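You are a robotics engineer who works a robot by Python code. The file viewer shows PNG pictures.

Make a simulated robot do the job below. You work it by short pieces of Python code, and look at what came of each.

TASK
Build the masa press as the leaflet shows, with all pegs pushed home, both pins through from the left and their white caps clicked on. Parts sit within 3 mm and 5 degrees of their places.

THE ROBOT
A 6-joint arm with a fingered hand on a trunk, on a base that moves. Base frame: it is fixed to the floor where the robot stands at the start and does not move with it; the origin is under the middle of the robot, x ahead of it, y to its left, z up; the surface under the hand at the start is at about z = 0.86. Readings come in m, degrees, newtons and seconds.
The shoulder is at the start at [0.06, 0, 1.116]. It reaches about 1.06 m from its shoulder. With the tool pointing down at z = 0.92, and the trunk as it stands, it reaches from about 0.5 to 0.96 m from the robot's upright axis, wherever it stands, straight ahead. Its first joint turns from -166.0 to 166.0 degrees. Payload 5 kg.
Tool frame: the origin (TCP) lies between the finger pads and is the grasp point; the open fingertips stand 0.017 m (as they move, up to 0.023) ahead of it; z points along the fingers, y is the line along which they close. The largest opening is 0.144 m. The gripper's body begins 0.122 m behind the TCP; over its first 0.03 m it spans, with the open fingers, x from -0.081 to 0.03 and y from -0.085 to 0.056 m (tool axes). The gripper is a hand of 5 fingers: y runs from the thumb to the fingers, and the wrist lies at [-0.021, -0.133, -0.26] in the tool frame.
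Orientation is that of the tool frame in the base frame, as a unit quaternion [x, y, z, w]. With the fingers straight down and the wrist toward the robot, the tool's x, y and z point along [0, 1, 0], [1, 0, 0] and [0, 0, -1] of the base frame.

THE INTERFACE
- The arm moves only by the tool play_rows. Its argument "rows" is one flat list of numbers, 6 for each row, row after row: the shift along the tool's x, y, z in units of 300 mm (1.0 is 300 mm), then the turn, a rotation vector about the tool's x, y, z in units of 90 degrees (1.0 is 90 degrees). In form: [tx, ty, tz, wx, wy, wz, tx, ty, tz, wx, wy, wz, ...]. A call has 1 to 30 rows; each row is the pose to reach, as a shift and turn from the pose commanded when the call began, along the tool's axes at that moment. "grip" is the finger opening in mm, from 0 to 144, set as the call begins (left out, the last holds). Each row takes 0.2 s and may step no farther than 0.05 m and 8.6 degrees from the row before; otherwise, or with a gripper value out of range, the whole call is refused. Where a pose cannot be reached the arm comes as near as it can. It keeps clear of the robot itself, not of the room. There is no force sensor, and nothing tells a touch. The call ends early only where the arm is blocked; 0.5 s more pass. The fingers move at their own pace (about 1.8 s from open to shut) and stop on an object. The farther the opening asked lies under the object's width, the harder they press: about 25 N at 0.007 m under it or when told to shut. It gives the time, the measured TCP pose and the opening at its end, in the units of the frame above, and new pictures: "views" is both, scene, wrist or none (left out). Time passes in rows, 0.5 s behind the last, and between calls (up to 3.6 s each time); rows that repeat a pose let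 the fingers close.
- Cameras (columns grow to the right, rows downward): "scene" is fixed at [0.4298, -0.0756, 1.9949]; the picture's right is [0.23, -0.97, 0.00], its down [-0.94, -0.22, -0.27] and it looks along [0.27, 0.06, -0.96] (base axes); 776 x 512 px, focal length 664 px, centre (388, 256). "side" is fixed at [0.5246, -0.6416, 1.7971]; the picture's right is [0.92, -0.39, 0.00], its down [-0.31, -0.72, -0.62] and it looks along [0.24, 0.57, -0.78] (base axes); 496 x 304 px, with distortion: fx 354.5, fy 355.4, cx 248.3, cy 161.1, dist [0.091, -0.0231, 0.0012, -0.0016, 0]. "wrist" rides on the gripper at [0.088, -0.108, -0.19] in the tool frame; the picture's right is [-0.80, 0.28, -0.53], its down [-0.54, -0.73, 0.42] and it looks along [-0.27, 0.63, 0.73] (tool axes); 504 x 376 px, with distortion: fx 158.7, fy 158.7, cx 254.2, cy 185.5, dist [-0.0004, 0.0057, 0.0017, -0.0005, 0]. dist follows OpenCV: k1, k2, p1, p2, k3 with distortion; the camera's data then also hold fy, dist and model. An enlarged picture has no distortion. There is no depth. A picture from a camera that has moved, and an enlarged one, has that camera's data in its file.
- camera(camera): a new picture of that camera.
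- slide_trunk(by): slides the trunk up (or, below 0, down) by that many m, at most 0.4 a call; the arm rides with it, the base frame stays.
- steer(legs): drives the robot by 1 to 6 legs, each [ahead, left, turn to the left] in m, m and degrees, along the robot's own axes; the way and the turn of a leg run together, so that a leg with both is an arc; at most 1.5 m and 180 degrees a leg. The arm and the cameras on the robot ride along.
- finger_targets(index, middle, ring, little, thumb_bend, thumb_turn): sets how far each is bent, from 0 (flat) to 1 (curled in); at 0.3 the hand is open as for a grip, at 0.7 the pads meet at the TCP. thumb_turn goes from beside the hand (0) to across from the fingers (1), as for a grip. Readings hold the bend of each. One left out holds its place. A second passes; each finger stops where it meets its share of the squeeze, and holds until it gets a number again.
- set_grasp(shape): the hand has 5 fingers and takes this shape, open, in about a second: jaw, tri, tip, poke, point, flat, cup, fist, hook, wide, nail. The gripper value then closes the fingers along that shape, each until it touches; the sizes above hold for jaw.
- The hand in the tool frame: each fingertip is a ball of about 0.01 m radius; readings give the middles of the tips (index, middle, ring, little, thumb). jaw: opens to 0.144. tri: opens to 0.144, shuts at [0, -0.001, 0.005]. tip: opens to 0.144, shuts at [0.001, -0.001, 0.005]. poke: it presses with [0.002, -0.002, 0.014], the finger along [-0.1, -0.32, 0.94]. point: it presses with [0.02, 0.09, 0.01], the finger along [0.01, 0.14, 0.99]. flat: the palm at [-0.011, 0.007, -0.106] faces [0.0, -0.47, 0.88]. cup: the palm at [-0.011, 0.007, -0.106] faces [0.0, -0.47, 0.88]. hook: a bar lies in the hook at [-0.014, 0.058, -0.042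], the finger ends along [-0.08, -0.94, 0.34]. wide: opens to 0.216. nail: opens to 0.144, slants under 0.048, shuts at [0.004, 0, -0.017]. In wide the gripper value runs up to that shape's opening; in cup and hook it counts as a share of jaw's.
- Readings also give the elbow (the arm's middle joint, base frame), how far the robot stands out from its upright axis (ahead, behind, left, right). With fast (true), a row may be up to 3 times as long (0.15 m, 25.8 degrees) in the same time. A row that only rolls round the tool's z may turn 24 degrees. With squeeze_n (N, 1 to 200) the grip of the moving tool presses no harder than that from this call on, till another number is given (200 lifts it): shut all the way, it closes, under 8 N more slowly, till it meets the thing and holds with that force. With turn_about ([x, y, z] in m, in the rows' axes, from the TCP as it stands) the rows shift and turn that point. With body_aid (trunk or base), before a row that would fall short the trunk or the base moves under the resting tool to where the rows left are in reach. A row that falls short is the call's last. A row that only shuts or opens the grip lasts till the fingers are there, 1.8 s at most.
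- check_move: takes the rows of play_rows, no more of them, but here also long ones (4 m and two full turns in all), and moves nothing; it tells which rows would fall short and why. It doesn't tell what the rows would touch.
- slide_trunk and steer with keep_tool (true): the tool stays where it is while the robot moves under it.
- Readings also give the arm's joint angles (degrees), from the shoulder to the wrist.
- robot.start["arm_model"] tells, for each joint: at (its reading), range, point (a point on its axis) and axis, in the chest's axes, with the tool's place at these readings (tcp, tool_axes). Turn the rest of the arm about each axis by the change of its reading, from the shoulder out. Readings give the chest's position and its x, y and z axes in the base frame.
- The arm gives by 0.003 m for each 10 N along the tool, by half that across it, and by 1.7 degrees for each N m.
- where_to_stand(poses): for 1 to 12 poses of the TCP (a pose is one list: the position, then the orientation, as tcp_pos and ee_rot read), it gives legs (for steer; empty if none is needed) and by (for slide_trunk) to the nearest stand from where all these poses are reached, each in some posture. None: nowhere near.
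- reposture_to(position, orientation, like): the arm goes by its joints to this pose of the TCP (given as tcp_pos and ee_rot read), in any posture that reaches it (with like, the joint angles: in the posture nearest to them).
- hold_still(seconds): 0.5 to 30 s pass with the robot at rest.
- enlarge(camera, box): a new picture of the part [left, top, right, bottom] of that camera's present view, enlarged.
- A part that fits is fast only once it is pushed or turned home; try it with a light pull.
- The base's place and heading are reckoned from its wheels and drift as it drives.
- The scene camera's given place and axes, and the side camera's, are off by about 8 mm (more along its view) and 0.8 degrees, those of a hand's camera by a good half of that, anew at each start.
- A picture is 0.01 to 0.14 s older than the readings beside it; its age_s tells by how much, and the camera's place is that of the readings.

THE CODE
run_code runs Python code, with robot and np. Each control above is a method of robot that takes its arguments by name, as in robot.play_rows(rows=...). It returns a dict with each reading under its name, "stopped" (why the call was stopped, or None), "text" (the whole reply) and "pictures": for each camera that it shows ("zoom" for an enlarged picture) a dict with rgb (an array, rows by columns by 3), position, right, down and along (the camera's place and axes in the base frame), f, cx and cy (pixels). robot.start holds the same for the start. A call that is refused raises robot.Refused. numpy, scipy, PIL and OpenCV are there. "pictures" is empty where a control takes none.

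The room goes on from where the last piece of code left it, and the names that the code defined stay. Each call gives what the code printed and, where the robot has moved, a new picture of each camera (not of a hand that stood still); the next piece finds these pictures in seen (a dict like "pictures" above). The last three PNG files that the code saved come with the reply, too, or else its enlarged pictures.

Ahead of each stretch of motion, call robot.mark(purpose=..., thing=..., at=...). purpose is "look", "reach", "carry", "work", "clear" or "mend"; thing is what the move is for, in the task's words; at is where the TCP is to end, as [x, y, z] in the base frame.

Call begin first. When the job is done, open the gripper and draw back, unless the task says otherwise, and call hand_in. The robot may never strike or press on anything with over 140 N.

Request:
begin()

```text
The code runs in /workdir/runs/start0.
clock: 0.0
tcp_pos: [0.5308, 0.0934, 1.1395]
ee_rot: [0.707, 0.707, 0.0, 0.0]
width: 0.1439
shape: jaw
bend: [0.3, 0.3, 0.3, 0.3, 0.3, 0.97]
fingertips: [[0.0095, 0.0803, 0.0054], [-0.0165, 0.0821, 0.0061], [-0.0397, 0.0822, -0.0001], [-0.0612, 0.0799, -0.0258], [0.0001, -0.0825, 0.0033]]
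joint angles: [-12.0, -16.4, 0.0, 121.2, -23.3, 45.8, 6.6]
elbow: [-0.0016, -0.0161, 1.4691]
trunk travel left (down, up): [-0.525, 0.065]
robot x, y, heading: [-0.0067, -0.0027, 0.2]
stands out: [0.638, 0.319, 0.319, 0.319]
chest position: [0.0001, -0.0002, 1.1151]
chest axes: [[1.0, 0.0, -0.0004], [0.0, 1.0, -0.0006], [0.0004, 0.0006, 1.0]]
at 0 s; pictures: scene, wrist, side
```

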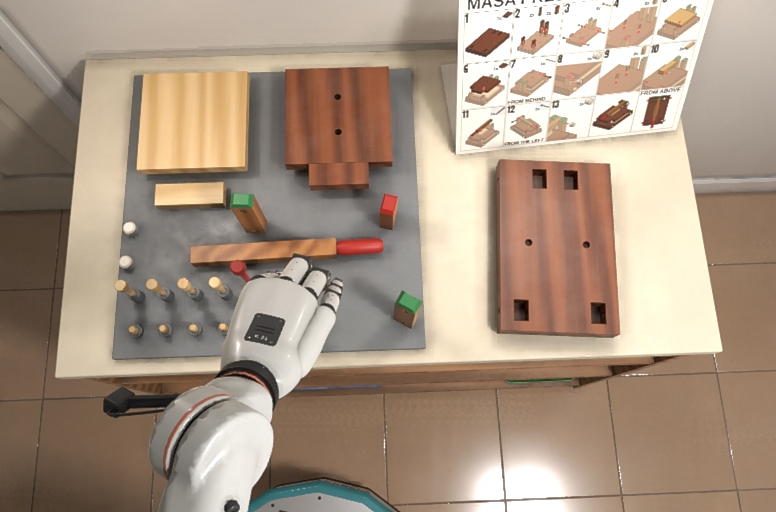

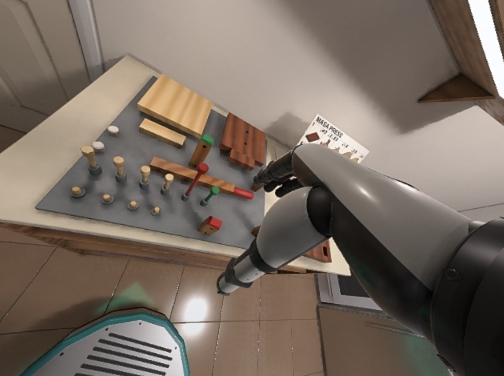

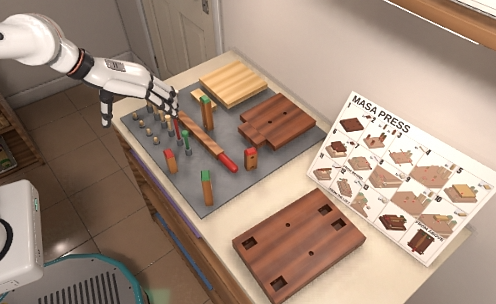

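```python
from PIL import Image
import cv2
print(robot.start.keys())
print(robot.start['arm_model'])
def zoom(cam, box, name):
    r = robot.enlarge(camera=cam, box=box)
    p = r['pictures']['zoom']
    Image.fromarray(p['rgb']).save(name)
    return p
p=zoom('side',[300,80,496,270],'a.png'); print(p['rgb'].shape, {k:v for k,v in p.items() if k!='rgb'})
p=zoom('scene',[450,0,720,160],'b.png'); print(p['rgb'].shape)
```

```text
dict_keys(['stopped', 'text', 'clock', 'tcp_pos', 'ee_rot', 'width', 'shape', 'bend', 'fingertips', 'joint angles', 'elbow', 'trunk travel left (down, up)', 'robot x, y, heading', 'stands out', 'chest position', 'chest axes', 'pictures', 'arm_model'])
{'at': [-12.02, -16.42, 0.0, 121.19, -23.32, 45.81, 6.56], 'range': [[-164.0, 164.0], [-84.0, 118.0], [0.0, 0.0], [2.0, 147.0], [-164.0, 164.0], [-164.0, 164.0], [-172.0, 172.0]], 'point': [[0.0596, -0.0005, -0.1714], [0.0596, -0.0006, 0.0003], [0.0302, -0.0069, 0.102], [-0.0016, -0.0138, 0.3506], [0.1323, 0.0147, 0.355], [0.3962, 0.0709, 0.284], [0.4383, 0.0709, 0.2282]], 'axis': [[0.0004, 0.0006, -1.0], [-0.2082, 0.9781, 0.0005], [0.0, 0.0, 0.0], [-0.2082, 0.9781, 0.0005], [0.9459, 0.2014, -0.2545], [0.2222, 0.8605, -0.4584], [0.6021, 0.0004, -0.7984]], 'slides': [False, False, False, False, False, False, False], 'tcp': [0.5296, 0.0923, 0.0239], 'tool_axes': [[0.0, 1.0, 0.0005], [1.0, 0.0, 0.0004], [0.0004, 0.0005, -1.0]]}
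(305, 496, 3) {'position': array([ 0.5246, -0.6416,  1.7971]), 'right': array([ 0.9203, -0.3913,  0.    ]), 'down': array([-0.3059, -0.7195, -0.6234]), 'along': array([ 0.2439,  0.5737, -0.7819]), 'f': 575.9, 'cx': 76.0, 'cy': 130.6, 'age_s': 0.125}
(512, 776, 3)
at 0 s; pictures: a.png, b.png
```

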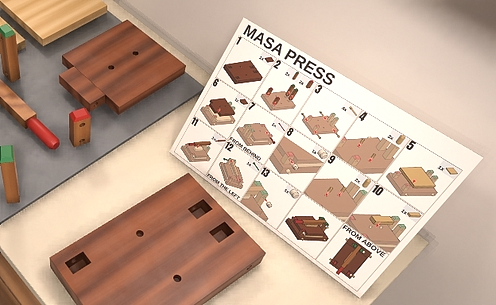

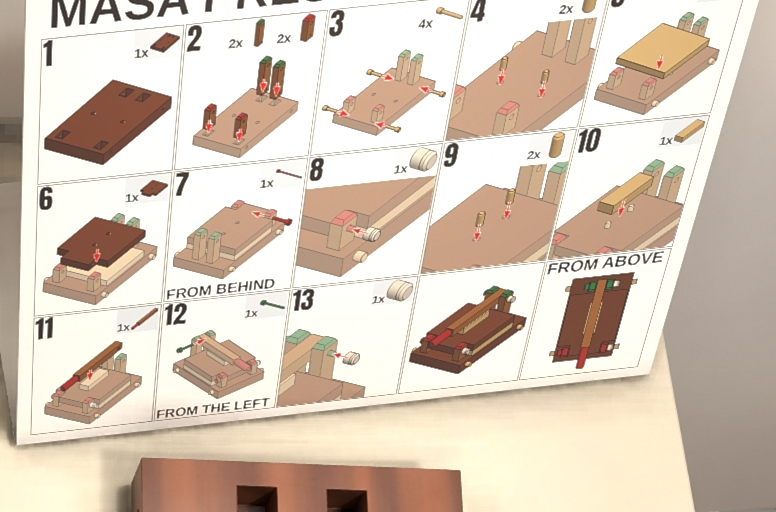

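```python
p=zoom('scene',[455,0,585,86],'a.png')
p=zoom('scene',[570,0,710,86],'b.png')
p=zoom('scene',[455,70,585,156],'c.png')
```

```text
at 0 s; pictures: a.png, b.png, c.png
```

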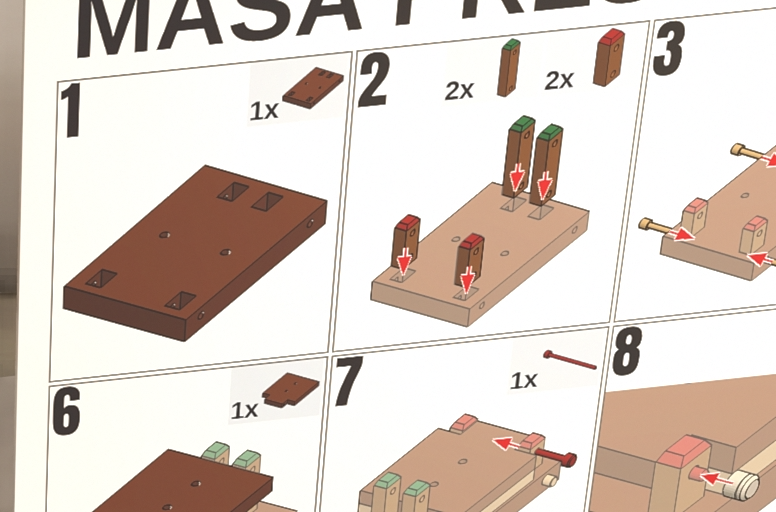

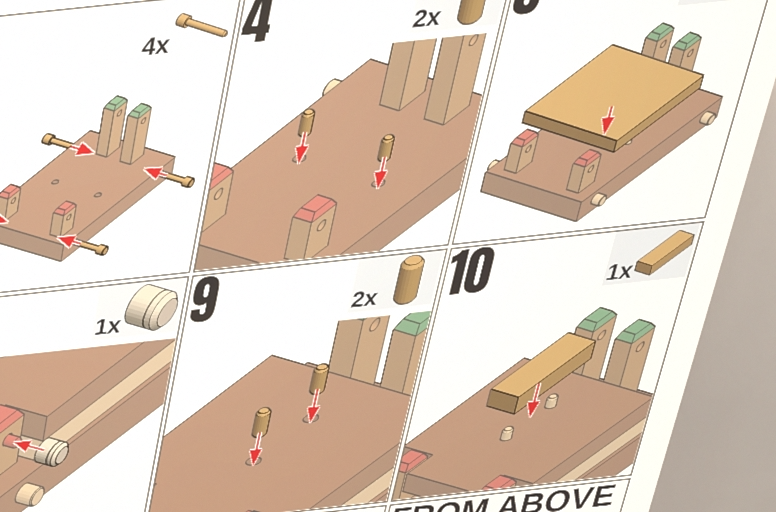

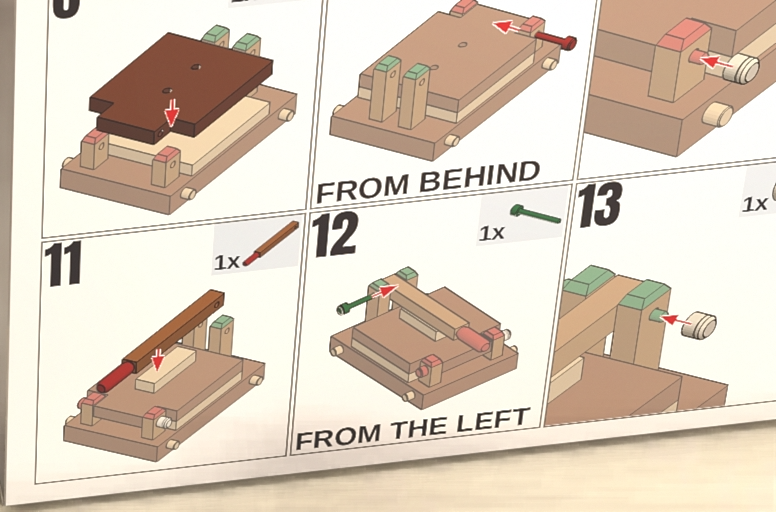

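```python
p=zoom('scene',[570,55,700,141],'a.png')
p=zoom('side',[335,88,425,143],'b.png')
p=zoom('side',[400,125,496,185],'c.png')
```

```text
at 0 s; pictures: a.png, b.png, c.png
```

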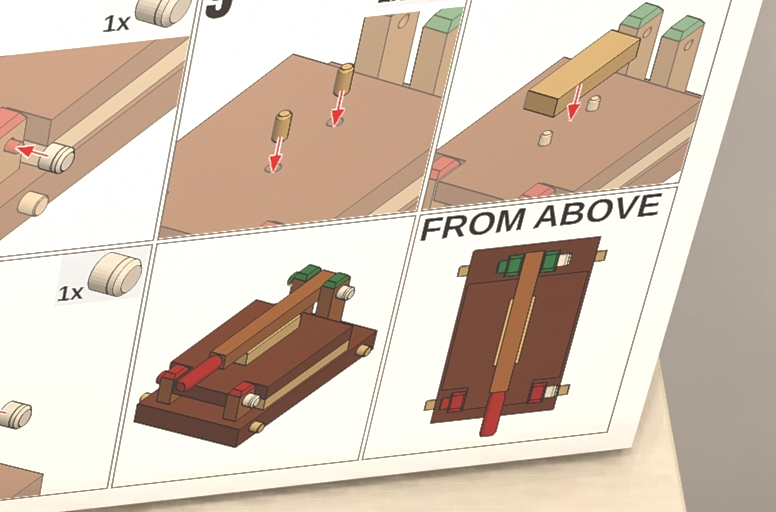

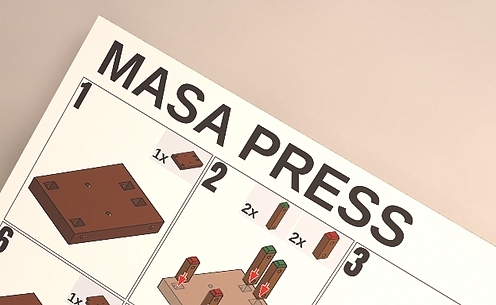

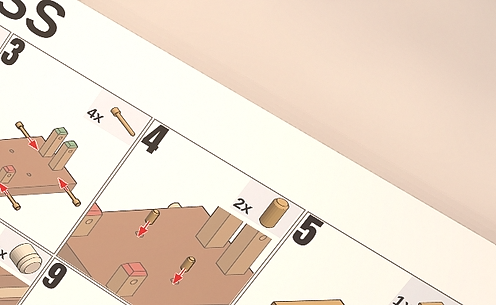

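```python
p=zoom('scene',[100,210,300,365],'a.png')
p=zoom('scene',[120,55,430,260],'b.png')
p=zoom('scene',[420,150,720,350],'c.png')
```

```text
at 0 s; pictures: a.png, b.png, c.png
```

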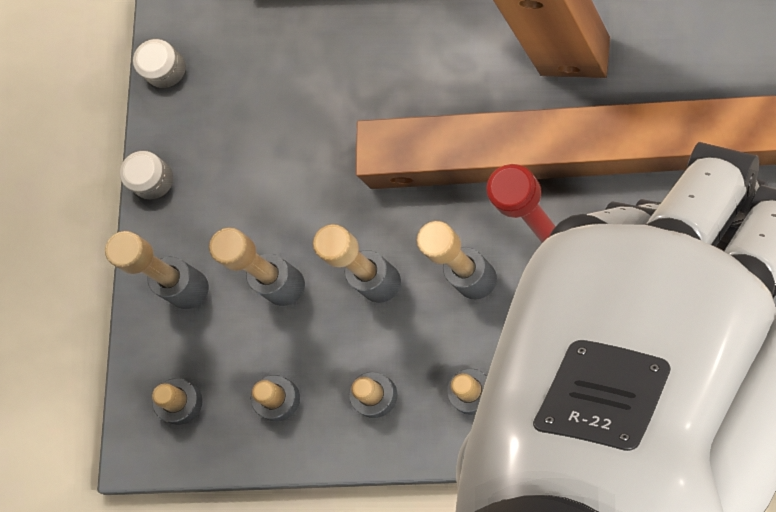

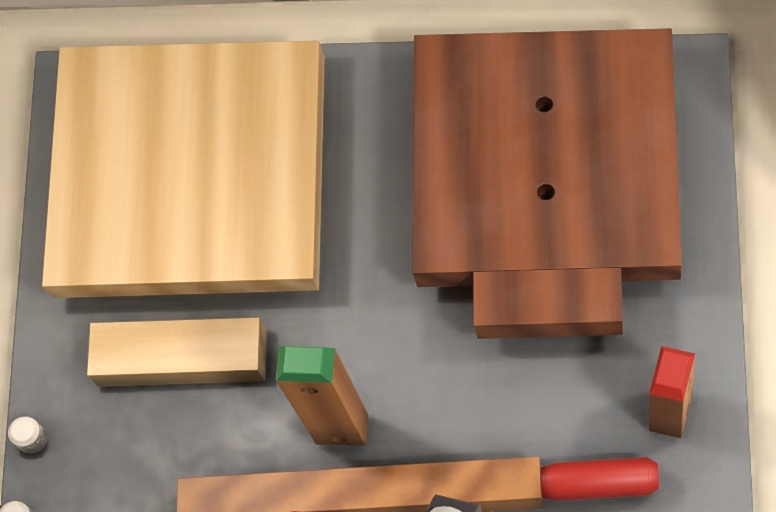

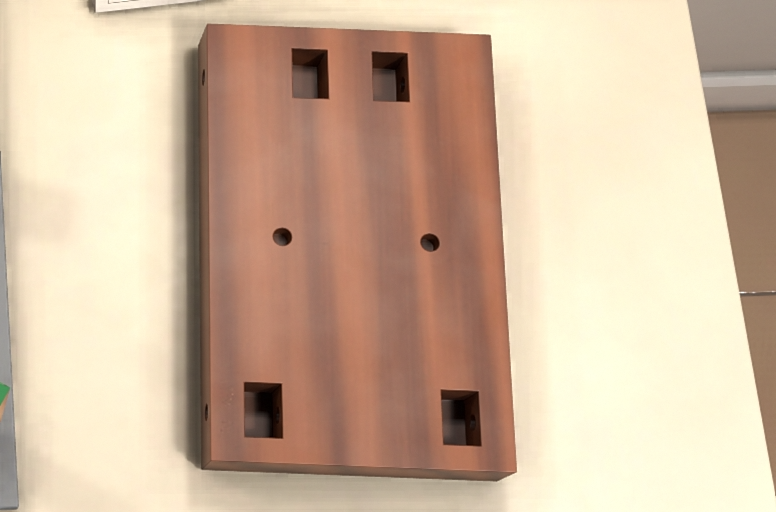

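```python
p=zoom('side',[115,85,235,175],'a.png')
p=zoom('side',[150,120,290,215],'b.png')
p=zoom('side',[215,180,395,304],'c.png')
```

```text
at 0 s; pictures: a.png, b.png, c.png
```

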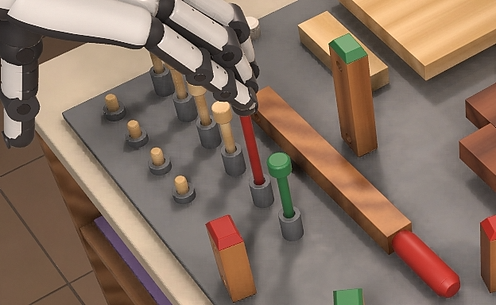

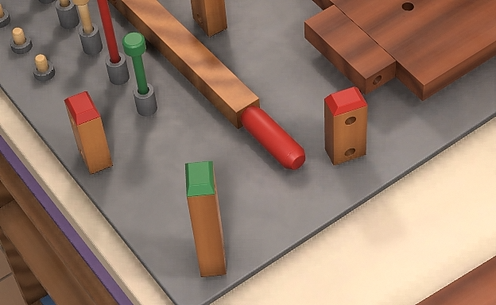

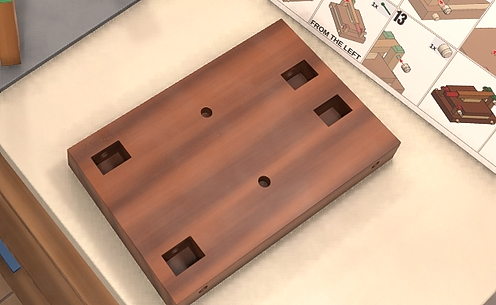

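```python
p=zoom('wrist',[50,110,190,230],'a.png')
p=zoom('wrist',[150,120,290,250],'b.png')
p=zoom('wrist',[120,60,290,190],'c.png')
```

```text
at 0 s; pictures: a.png, b.png, c.png
```

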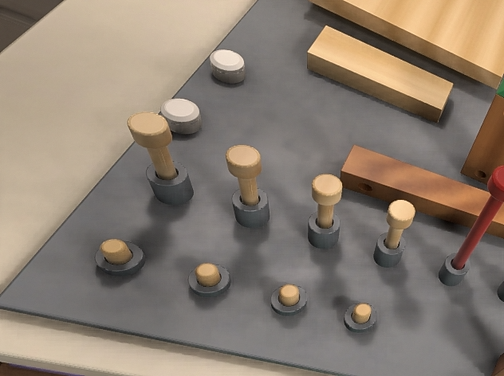

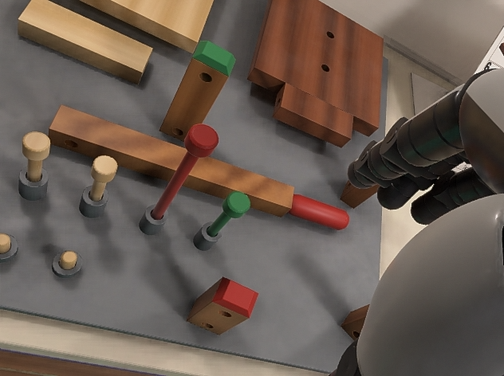

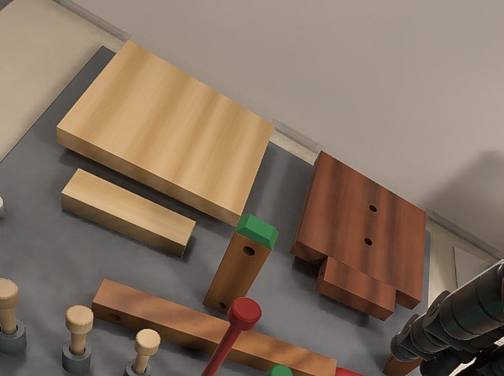

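```python
import time, os
print(os.getcwd())
for c in ['scene','side','wrist']:
    print(c,{k:v for k,v in robot.start['pictures'][c].items() if k!='rgb'})
t=time.time()
for cam,box in [('scene',[500,160,629,245]),('scene',[500,160,560,200]),('side',[250,200,333,251]),('wrist',[200,150,284,213])]:
    p=robot.enlarge(camera=cam,box=box)['pictures']['zoom']
    print(cam,p['rgb'].shape,{k:v for k,v in p.items() if k!='rgb'})
print(time.time()-t)
print({k:v for k,v in robot.start.items() if k not in ('pictures','arm_model','text')})
print(os.cpu_count())
```

```text
/workdir/runs/start0
scene {'position': array([ 0.4298, -0.0756,  1.9949]), 'right': array([ 0.2271, -0.9739,  0.    ]), 'down': array([-0.9367, -0.2184, -0.2738]), 'along': array([ 0.2666,  0.0622, -0.9618]), 'f': 664.0, 'cx': 388.0, 'cy': 256.0, 'age_s': 0.101}
side {'position': array([ 0.5246, -0.6416,  1.7971]), 'right': array([ 0.9203, -0.3913,  0.    ]), 'down': array([-0.3059, -0.7195, -0.6234]), 'along': array([ 0.2439,  0.5737, -0.7819]), 'f': 354.5, 'cx': 248.3, 'cy': 161.1, 'fy': 355.4, 'dist': array([ 0.091 , -0.0231,  0.0012, -0.0016,  0.    ]), 'model': 'radial', 'age_s': 0.125}
wrist {'position': array([0.4226, 0.1816, 1.3275]), 'right': array([ 0.2845, -0.7958,  0.5347]), 'down': array([-0.7265, -0.5428, -0.4214]), 'along': array([ 0.6255, -0.2685, -0.7325]), 'f': 158.7, 'cx': 254.2, 'cy': 185.5, 'fy': 158.7, 'dist': array([-0.0004,  0.0057,  0.0017, -0.0005,  0.    ]), 'model': 'radial', 'age_s': 0.128}
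scene (512, 776, 3) {'position': array([ 0.4298, -0.0756,  1.9949]), 'right': array([ 0.2271, -0.9739,  0.    ]), 'down': array([-0.9367, -0.2184, -0.2738]), 'along': array([ 0.2666,  0.0622, -0.9618]), 'f': 3994.4, 'cx': -673.7, 'cy': 577.8, 'age_s': 0.101}
scene (512, 776, 3) {'position': array([ 0.4298, -0.0756,  1.9949]), 'right': array([ 0.2271, -0.9739,  0.    ]), 'down': array([-0.9367, -0.2184, -0.2738]), 'along': array([ 0.2666,  0.0622, -0.9618]), 'f': 8499.4, 'cx': -1429.6, 'cy': 1228.8, 'age_s': 0.101}
side (305, 496, 3) {'position': array([ 0.5246, -0.6416,  1.7971]), 'right': array([ 0.9203, -0.3913,  0.    ]), 'down': array([-0.3059, -0.7195, -0.6234]), 'along': array([ 0.2439,  0.5737, -0.7819]), 'f': 2130.8, 'cx': -10.6, 'cy': -230.9, 'age_s': 0.125}
wrist (376, 504, 3) {'position': array([0.4226, 0.1816, 1.3275]), 'right': array([ 0.2845, -0.7958,  0.5347]), 'down': array([-0.7265, -0.5428, -0.4214]), 'along': array([ 0.6255, -0.2685, -0.7325]), 'f': 948.0, 'cx': 324.6, 'cy': 212.2, 'age_s': 0.128}
2.3468613624572754
{'stopped': None, 'clock': 0.0, 'tcp_pos': [0.5308, 0.0934, 1.1395], 'ee_rot': [0.707, 0.707, 0.0, 0.0], 'width': 0.1439, 'shape': 'jaw', 'bend': [0.3, 0.3, 0.3, 0.3, 0.3, 0.97], 'fingertips': [[0.0095, 0.0803, 0.0054], [-0.0165, 0.0821, 0.0061], [-0.0397, 0.0822, -0.0001], [-0.0612, 0.0799, -0.0258], [0.0001, -0.0825, 0.0033]], 'joint angles': [-12.0, -16.4, 0.0, 121.2, -23.3, 45.8, 6.6], 'elbow': [-0.0016, -0.0161, 1.4691], 'trunk travel left (down, up)': [-0.525, 0.065], 'robot x, y, heading': [-0.0067, -0.0027, 0.2], 'stands out': [0.638, 0.319, 0.319, 0.319], 'chest position': [0.0001, -0.0002, 1.1151], 'chest axes': [[1.0, 0.0, -0.0004], [0.0, 1.0, -0.0006], [0.0004, 0.0006, 1.0]]}
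2
at 0 s; pictures: 020_zoom.png, 021_zoom.png, 022_zoom.png
```

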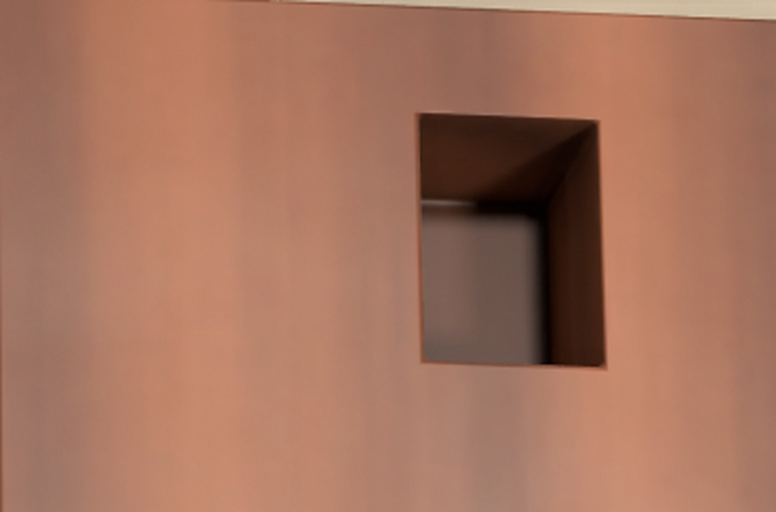

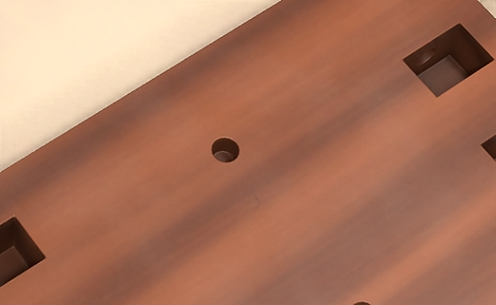

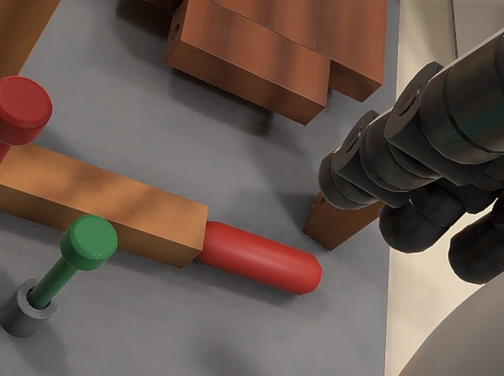

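```python
lib = r'''
import numpy as np, cv2, pickle
from PIL import Image
from scipy.spatial.transform import Rotation as Rot, Slerp
from scipy.optimize import least_squares
from scipy.ndimage import map_coordinates, gaussian_filter
np.set_printoptions(precision=4, suppress=True, linewidth=160)
A=lambda *a: np.array(a[0] if len(a)==1 else a,float)
def unit(v): v=np.asarray(v,float); return v/np.linalg.norm(v)
def Rx(d): return Rot.from_euler('x',d,degrees=True).as_matrix()
def Ry(d): return Rot.from_euler('y',d,degrees=True).as_matrix()
def Rz(d): return Rot.from_euler('z',d,degrees=True).as_matrix()
def rv(v): return Rot.from_rotvec(v).as_matrix()
def ortho(M):
    u,s,vt=np.linalg.svd(M); return u@vt
SIZE={'scene':(776,512),'side':(496,304),'wrist':(504,376)}
INTR={'scene':(664.,664.,388.,256.,np.zeros(5)),'side':(354.5,355.4,248.3,161.1,A(0.091,-0.0231,0.0012,-0.0016,0)),'wrist':(158.7,158.7,254.2,185.5,A(-0.0004,0.0057,0.0017,-0.0005,0))}
CORR={'scene':np.zeros(6),'side':np.zeros(6),'wrist':np.zeros(6)}  # rotvec, shift: both in the camera's own axes
class View:
    def __init__(s,cam,p,rgb=None,f=None,cx=None,cy=None):
        s.cam=cam; s.p0=A(p['position']); s.R0=ortho(np.stack([p['right'],p['down'],p['along']],1))
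        s.rgb=p['rgb'] if rgb is None else rgb
        s.f=p['f'] if f is None else f; s.cx=p['cx'] if cx is None else cx; s.cy=p['cy'] if cy is None else cy
    def pose(s,corr=None):
        c=CORR[s.cam] if corr is None else corr
        return s.p0+s.R0@c[3:], s.R0@rv(c[:3])
    def proj(s,X,corr=None):
        p,R=s.pose(corr); Y=(np.asarray(X,float)-p)@R
        return np.stack([s.f*Y[...,0]/Y[...,2]+s.cx, s.f*Y[...,1]/Y[...,2]+s.cy],-1)
    def ray(s,uv,corr=None):
        p,R=s.pose(corr); return p, unit(R@A((uv[0]-s.cx)/s.f,(uv[1]-s.cy)/s.f,1))
    def onz(s,uv,z):
        p,d=s.ray(uv); return p+d*(z-p[2])/d[2]
    def onplane(s,uv,q,n):
        p,d=s.ray(uv); return p+d*((A(q)-p)@A(n))/(d@A(n))
    def crop(s,box,k=1.0):
        l,t,r,b=box; W,H=int(round((r-l)*k)),int(round((b-t)*k))
        M=A([[k,0,-l*k+0.5*k-0.5],[0,k,-t*k+0.5*k-0.5]])
        im=cv2.warpAffine(s.rgb if k>0.7 else cv2.GaussianBlur(s.rgb,(0,0),0.4/k),M,(W,H),flags=cv2.INTER_CUBIC)
        v=View.__new__(View); v.cam=s.cam; v.p0=s.p0; v.R0=s.R0; v.rgb=im; v.f=s.f*k; v.cx=(s.cx-l)*k; v.cy=(s.cy-t)*k
        if hasattr(s,'tool'): v.tool=s.tool
        return v
    def around(s,X,half,px=400):
        c=s.proj(X); p,R=s.pose(); h=half*s.f/((A(X)-p)@R[:,2])
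        return s.crop([c[0]-h,c[1]-h,c[0]+h,c[1]+h],px/(2*h))
def mosaic(cam,box,k=6.0):
    W,H=SIZE[cam]; fx,fy,cx,cy,dist=INTR[cam]
    l,t,r,b=box; tw,th=W/k,H/k
    nx=max(1,int(np.ceil((r-l-tw)/(tw*0.92)-1e-6))+1); ny=max(1,int(np.ceil((b-t-th)/(th*0.92)-1e-6))+1)
    xs=np.linspace(l,r-tw,nx) if nx>1 else [(l+r-tw)/2]; ys=np.linspace(t,b-th,ny) if ny>1 else [(t+b-th)/2]
    tiles=[]
    for y in ys:
        for x in xs:
            x=min(max(x,0),W-tw); y=min(max(y,0),H-th)
            tiles.append(robot.enlarge(camera=cam,box=[float(x),float(y),float(x+tw),float(y+th)])['pictures']['zoom'])
    if len(tiles)==1: v=View(cam,tiles[0])
    else:
        F=fx*k
        ex=A([[-p['cx']/p['f'],-p['cy']/p['f'],(p['rgb'].shape[1]-p['cx'])/p['f'],(p['rgb'].shape[0]-p['cy'])/p['f']] for p in tiles])
        x0,y0=ex[:,0].min(),ex[:,1].min(); x1,y1=ex[:,2].max(),ex[:,3].max()
        CW,CH=int((x1-x0)*F),int((y1-y0)*F); CX,CY=-x0*F,-y0*F
        can=np.zeros((CH,CW,3),np.uint8)
        for p in tiles:
            s=F/p['f']; M=A([[s,0,CX-p['cx']*s+0.5*s-0.5],[0,s,CY-p['cy']*s+0.5*s-0.5]])
            im=cv2.warpAffine(p['rgb'],M,(CW,CH),flags=cv2.INTER_CUBIC,borderMode=cv2.BORDER_REPLICATE)
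            m=np.zeros(p['rgb'].shape[:2],np.uint8); m[2:-2,2:-2]=255
            m=cv2.warpAffine(m,M,(CW,CH))>250
            can[m]=im[m]
        v=View(cam,tiles[0],can,F,CX,CY)
    if 'ST' in globals(): v.tool=(A(ST['tcp_pos']),Rot.from_quat(ST['ee_rot']).as_matrix(),A(ST['fingertips']))
    return v
def tri(obs):
    M=np.zeros((3,3)); b=np.zeros(3); L=[]
    for v,uv in obs:
        p,d=v.ray(uv); P=np.eye(3)-np.outer(d,d); M+=P; b+=P@p; L.append((P,p))
    X=np.linalg.solve(M,b)
    return X,[round(float(np.linalg.norm(P@(X-p))*1000),2) for P,p in L]
def save(ims,name='a.png'):
    if not isinstance(ims,(list,tuple)): ims=[ims]
    ims=[i.rgb if hasattr(i,'rgb') else i for i in ims]
    H=max(i.shape[0] for i in ims)
    Image.fromarray(np.hstack([np.pad(i,((0,H-i.shape[0]),(0,2),(0,0))) for i in ims])).save(name)
def draw(v,lines=(),pts=(),col=(0,255,255),im=None,gam=1.0):
    if im is None:
        im=v.rgb.copy()
        if gam!=1: im=(255*(im/255.)**gam).astype(np.uint8)
    for L in lines:
        uv=v.proj(A(L))-0.5
        if np.abs(uv).max()<1e5: cv2.polylines(im,[np.round(uv*16).astype(np.int32)],False,col,1,cv2.LINE_AA,4)
    for X in pts:
        u=v.proj(X)-0.5
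        if np.abs(u).max()<1e5: cv2.circle(im,tuple(int(x) for x in np.round(u*16)),40,(255,0,255),1,cv2.LINE_AA,4)
    return im
'''
open('lib1.py','w').write(lib); exec(lib)
ST=robot.start
t=time.time()
S0=mosaic('scene',[50,40,730,400]); D0=mosaic('side',[100,45,420,304]); W0=mosaic('wrist',[30,50,360,300])
print(time.time()-t,S0.rgb.shape,D0.rgb.shape,W0.rgb.shape)
save(S0.crop([0,0,S0.rgb.shape[1],S0.rgb.shape[0]],1/3),'a.png')
save(D0.crop([0,0,D0.rgb.shape[1],D0.rgb.shape[0]],1/2),'b.png')
save(W0.crop([0,0,W0.rgb.shape[1],W0.rgb.shape[0]],1/2),'c.png')
```

```text
97.9374577999115 (2160, 4080, 3) (1537, 1896, 3) (1498, 1963, 3)
at 0 s; pictures: a.png, b.png, c.png
```

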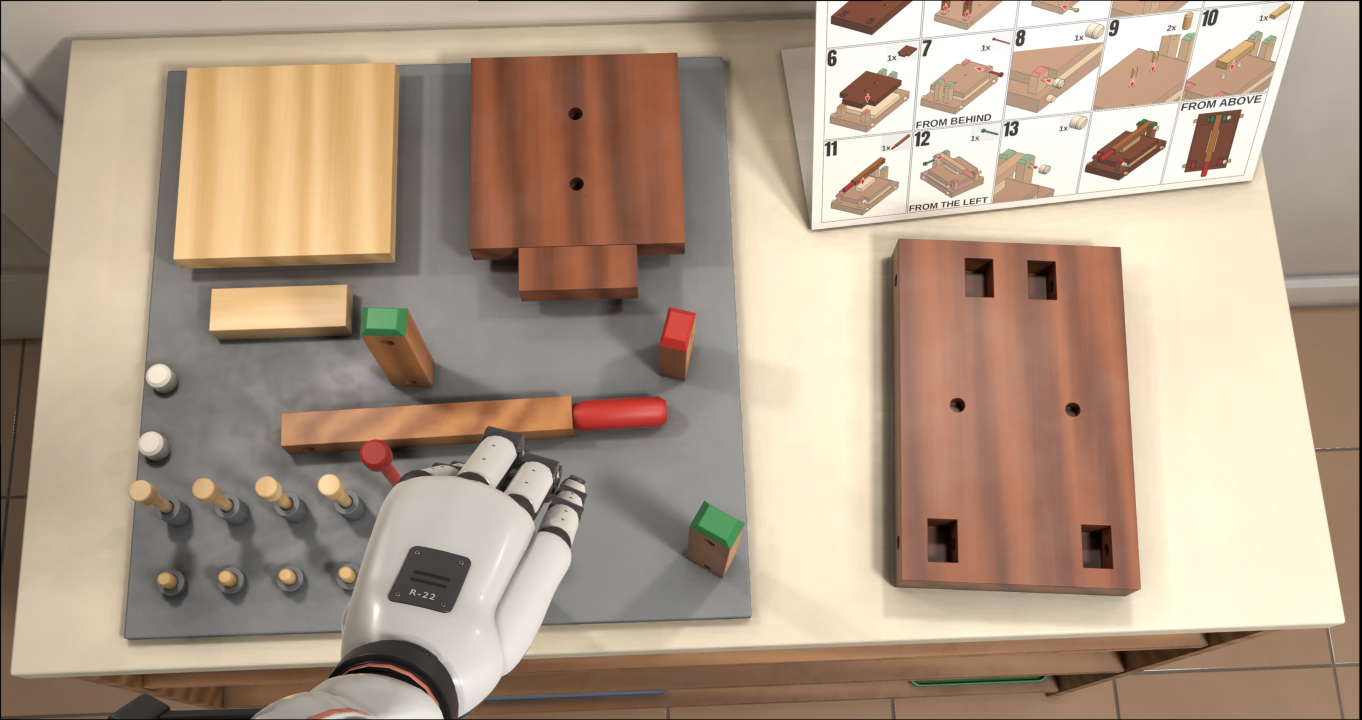

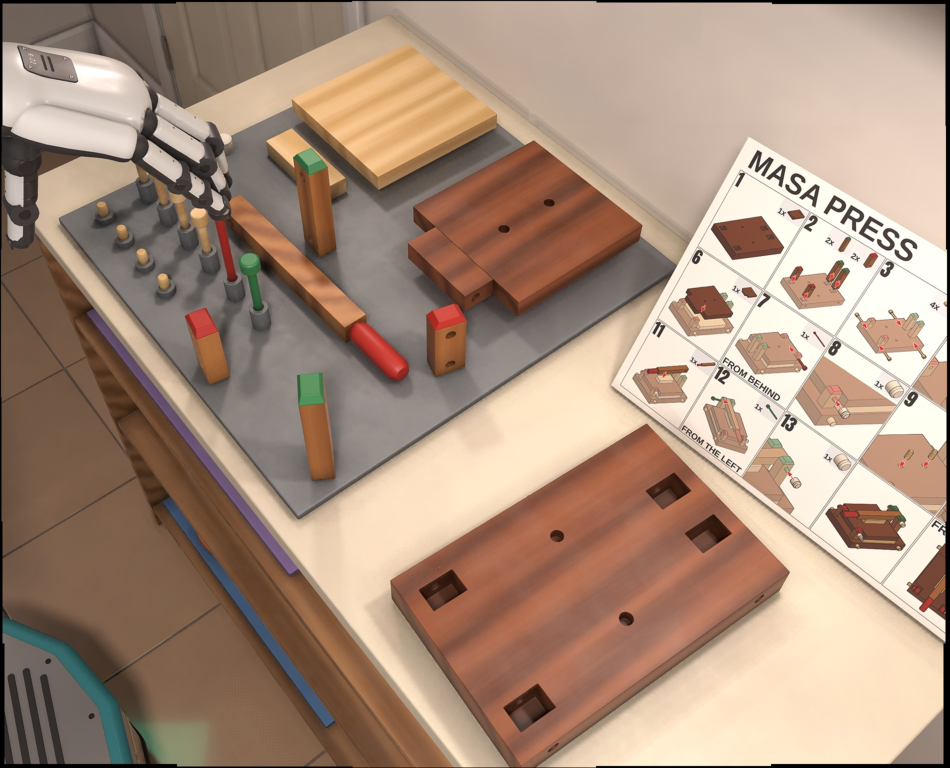

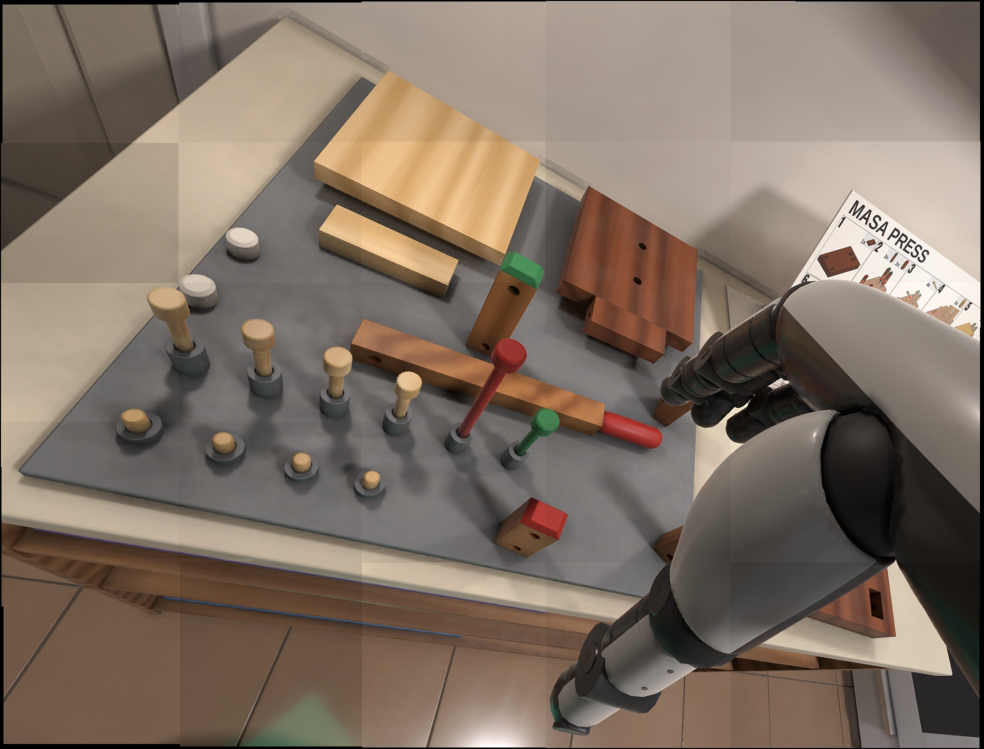

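```python
pickle.dump((S0.__dict__,D0.__dict__,W0.__dict__),open('views0.pkl','wb'))
P={ # name: (scene/3, side/2, wrist/2)
'base_FL':((899,239),(647,424),None),'base_FR':((1120,247.5),(789,572),None),'base_NL':((896.5,580),(391,580),None),'base_NR':((1140.5,589.5),None,None),
'base_hL':((957.5,405),(557,536),None),'base_hR':((1073,409.5),(626.5,619),None),
'lp_FL':((187.5,68.5),(410,45),(388,71)),'lp_FR':((395,64),(497,113),(540,158)),'lp_NL':((174,259),(292,101),(314.5,161)),'lp_NR':((392,254.5),(377,176),(503,252)),
'dp_FL':((471.5,58.5),(534,141),(588,187)),'dp_FR':((677,53),(641,224),(697,250)),'dp_NL':((470.5,249),(413,208),(559,283)),'dp_NR':((685,243),(517,303),(693,342)),
'dp_h1':((575,114),(549,202.5),(642,246)),'dp_h2':((576.5,184),(503.5,229),(637.5,281)),
'tg_NL':((519.5,289),(408,248),(586,316)),'tg_NR':((637.5,286),(468,296),(662,351)),
'blk_FL':((211,289),(291,128),(336,205)),'blk_NL':((209,332),(266,142),(319,228)),'blk_FR':((347,285),None,(458,259)),
'lev_FL':((282,414),(240,196),(363,319)),'lev_NL':((281.5,445),None,(352,342)),'lev_FR':((571,396),(365,314),(604,404)),'lev_NR':((572,428),(343,329),(602,423)),
'mat_NL':((124.5,636),(58.5,217),(20,469)),'mat_NR':((750.5,615),(297.5,515),None),'mat_FL':((168.5,71),None,(362,78)),
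'tab_FL':((72,41),(392,15),(289,16)),'tab_NR':((1344,623),None,(950,673)),
'd1':((166,579),(101,206),(132,417)),'d2':((227,577),(122,230),(223,440)),'d3':((287,575),(142,254),(302,460)),'d4':((347,574),(163,279),(372,478)),
'p1':((142,491),None,(166,296)),'p2':((204,489),None,(257,328)),'p3':((267,487),None,(337,356)),'p4':((329,485),(198,214),(409,380)),
'rpin':((375,454),None,(510,351)),'gpin':(None,(249,260),(546,419)),
'cap1':((159,376),None,(241,239)),'cap2':((151,443),None,(197,286)),
'G1':((384,319),(309,157),(523,266)),'G2':((718,522),(311,383),None),'R1':((679,326),(446,313),None),'R2':(None,(201,317),(547,516)),
'leaf_BL':((811,229),(611,385),None),
}
VS=[S0,D0,W0]; K=[3,2,2]
OBS={n:[(v,A(u)*k) for v,u,k in zip(VS,o,K) if u is not None] for n,o in P.items()}
names=[n for n in OBS if len(OBS[n])>1]
X0=A([tri(OBS[n])[0] for n in names])
def res(x):
    C={'scene':x[0:6],'side':x[6:12],'wrist':x[12:18]}; X=x[18:].reshape(-1,3); r=[]
    for n,Xi in zip(names,X):
        for v,u in OBS[n]: r+=list((v.proj(Xi,C[v.cam])-u)/2.0)
    for c,s in (('scene',1),('side',1),('wrist',0.55)):
        r+=list(C[c][:3]/(np.radians(0.5)*s))+list(C[c][3:]/(A(.005,.005,.008)*s))
    ix=lambda n:X[names.index(n),2]
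    for grp in (['base_FL','base_FR','base_NL','base_hL','base_hR'],['lp_FL','lp_FR','lp_NL','lp_NR'],['dp_FL','dp_FR','dp_NL','dp_NR'],['mat_NL','mat_NR','mat_FL'],['tab_FL','tab_NR'],['d1','d2','d3','d4']):
        r+=[(ix(g)-ix(grp[0]))/0.0005 for g in grp[1:]]
    return A(r)
s=least_squares(res,np.r_[np.zeros(18),X0.ravel()],loss='soft_l1')
for i,c in enumerate(['scene','side','wrist']):
    CORR[c]=s.x[6*i:6*i+6]; print(c,np.degrees(CORR[c][:3]),CORR[c][3:]*1000)
PT={}
for n in names:
    PT[n],e=tri(OBS[n]); print(n,PT[n],e)
```

```text
scene [-0.0718  0.587   0.028 ] [-8.4952 -1.965   0.3218]
side [-0.1676  0.1017  0.3495] [0.8578 5.0972 1.4768]
wrist [-0.1926 -0.1872 -0.3314] [ 0.8451  0.1721 -1.2061]
base_FL [ 0.9622 -0.1632  0.8855] [0.26, 0.26]
base_FR [ 0.9993 -0.3602  0.8857] [0.09, 0.09]
base_NL [ 0.6564 -0.2178  0.8797] [0.86, 0.86]
base_hL [ 0.8182 -0.2413  0.8863] [0.03, 0.03]
base_hR [ 0.8374 -0.3407  0.8858] [0.1, 0.1]
lp_FL [0.9763 0.5123 0.8971] [1.74, 1.23, 0.69]
lp_FR [1.0211 0.3253 0.9035] [1.41, 0.94, 0.94]
lp_NL [0.7894 0.461  0.8994] [0.68, 1.52, 1.27]
lp_NR [0.8367 0.2763 0.9029] [2.16, 0.5, 1.83]
dp_FL [1.0413 0.2571 0.903 ] [0.47, 0.62, 1.07]
dp_FR [1.089  0.0732 0.9057] [0.44, 0.79, 0.89]
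dp_NL [0.8573 0.2098 0.8983] [1.77, 1.8, 2.25]
dp_NR [0.9041 0.0229 0.9066] [0.55, 1.36, 0.86]
dp_h1 [1.007  0.1494 0.9053] [0.39, 0.42, 0.41]
dp_h2 [0.9382 0.1304 0.9062] [0.7, 0.18, 0.85]
tg_NL [0.8319 0.1586 0.8967] [1.66, 4.16, 4.63]
tg_NR [0.8586 0.056  0.9022] [1.73, 0.74, 1.26]
blk_FL [0.7747 0.428  0.8821] [0.62, 0.37, 0.96]
blk_NL [0.7368 0.417  0.8821] [1.22, 1.18, 1.6]
blk_FR [0.8056 0.3109 0.8842] [0.18, 0.18]
lev_FL [0.677  0.3303 0.8845] [0.44, 0.71, 0.49]
lev_NL [0.6495 0.3211 0.8883] [0.26, 0.26]
lev_FR [0.7492 0.0899 0.8861] [0.38, 0.21, 0.37]
lev_NR [0.7215 0.0815 0.8864] [0.3, 2.74, 2.69]
mat_NL [0.4638 0.4089 0.8607] [0.92, 0.54, 0.6]
mat_NR [ 0.6016 -0.1042  0.8567] [0.48, 0.48]
mat_FL [0.9889 0.5512 0.8545] [0.7, 0.7]
tab_FL [1.0045 0.6563 0.8479] [2.89, 1.69, 1.47]
tab_NR [ 0.7152 -0.6099  0.8422] [1.19, 1.19]
d1 [0.5163 0.3828 0.8823] [0.79, 0.36, 0.47]
d2 [0.5301 0.3339 0.8804] [0.22, 0.15, 0.33]
d3 [0.543  0.2847 0.8813] [0.4, 0.09, 0.34]
d4 [0.5555 0.2357 0.8817] [0.2, 0.18, 0.21]
p1 [0.5743 0.3953 0.9554] [0.62, 0.62]
p2 [0.5877 0.3485 0.9525] [0.3, 0.3]
p3 [0.6011 0.3008 0.95  ] [0.34, 0.34]
p4 [0.6144 0.2524 0.9487] [0.41, 0.8, 0.9]
rpin [0.6286 0.1988 1.0396] [0.05, 0.05]
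gpin [0.6432 0.1458 0.9643] [0.32, 0.32]
cap1 [0.6891 0.452  0.8712] [0.03, 0.03]
cap2 [0.6289 0.4385 0.8713] [0.13, 0.13]
G1 [0.7454 0.2359 0.9983] [1.05, 0.73, 0.79]
G2 [ 0.6448 -0.0603  0.9998] [0.42, 0.42]
R1 [0.8118 0.008  0.9477] [0.19, 0.19]
R2 [0.5753 0.1029 0.9484] [1.18, 1.18]
leaf_BL [ 0.9696 -0.084   0.8506] [0.21, 0.21]
at 0 s; pictures: none, as the robot has not moved
```

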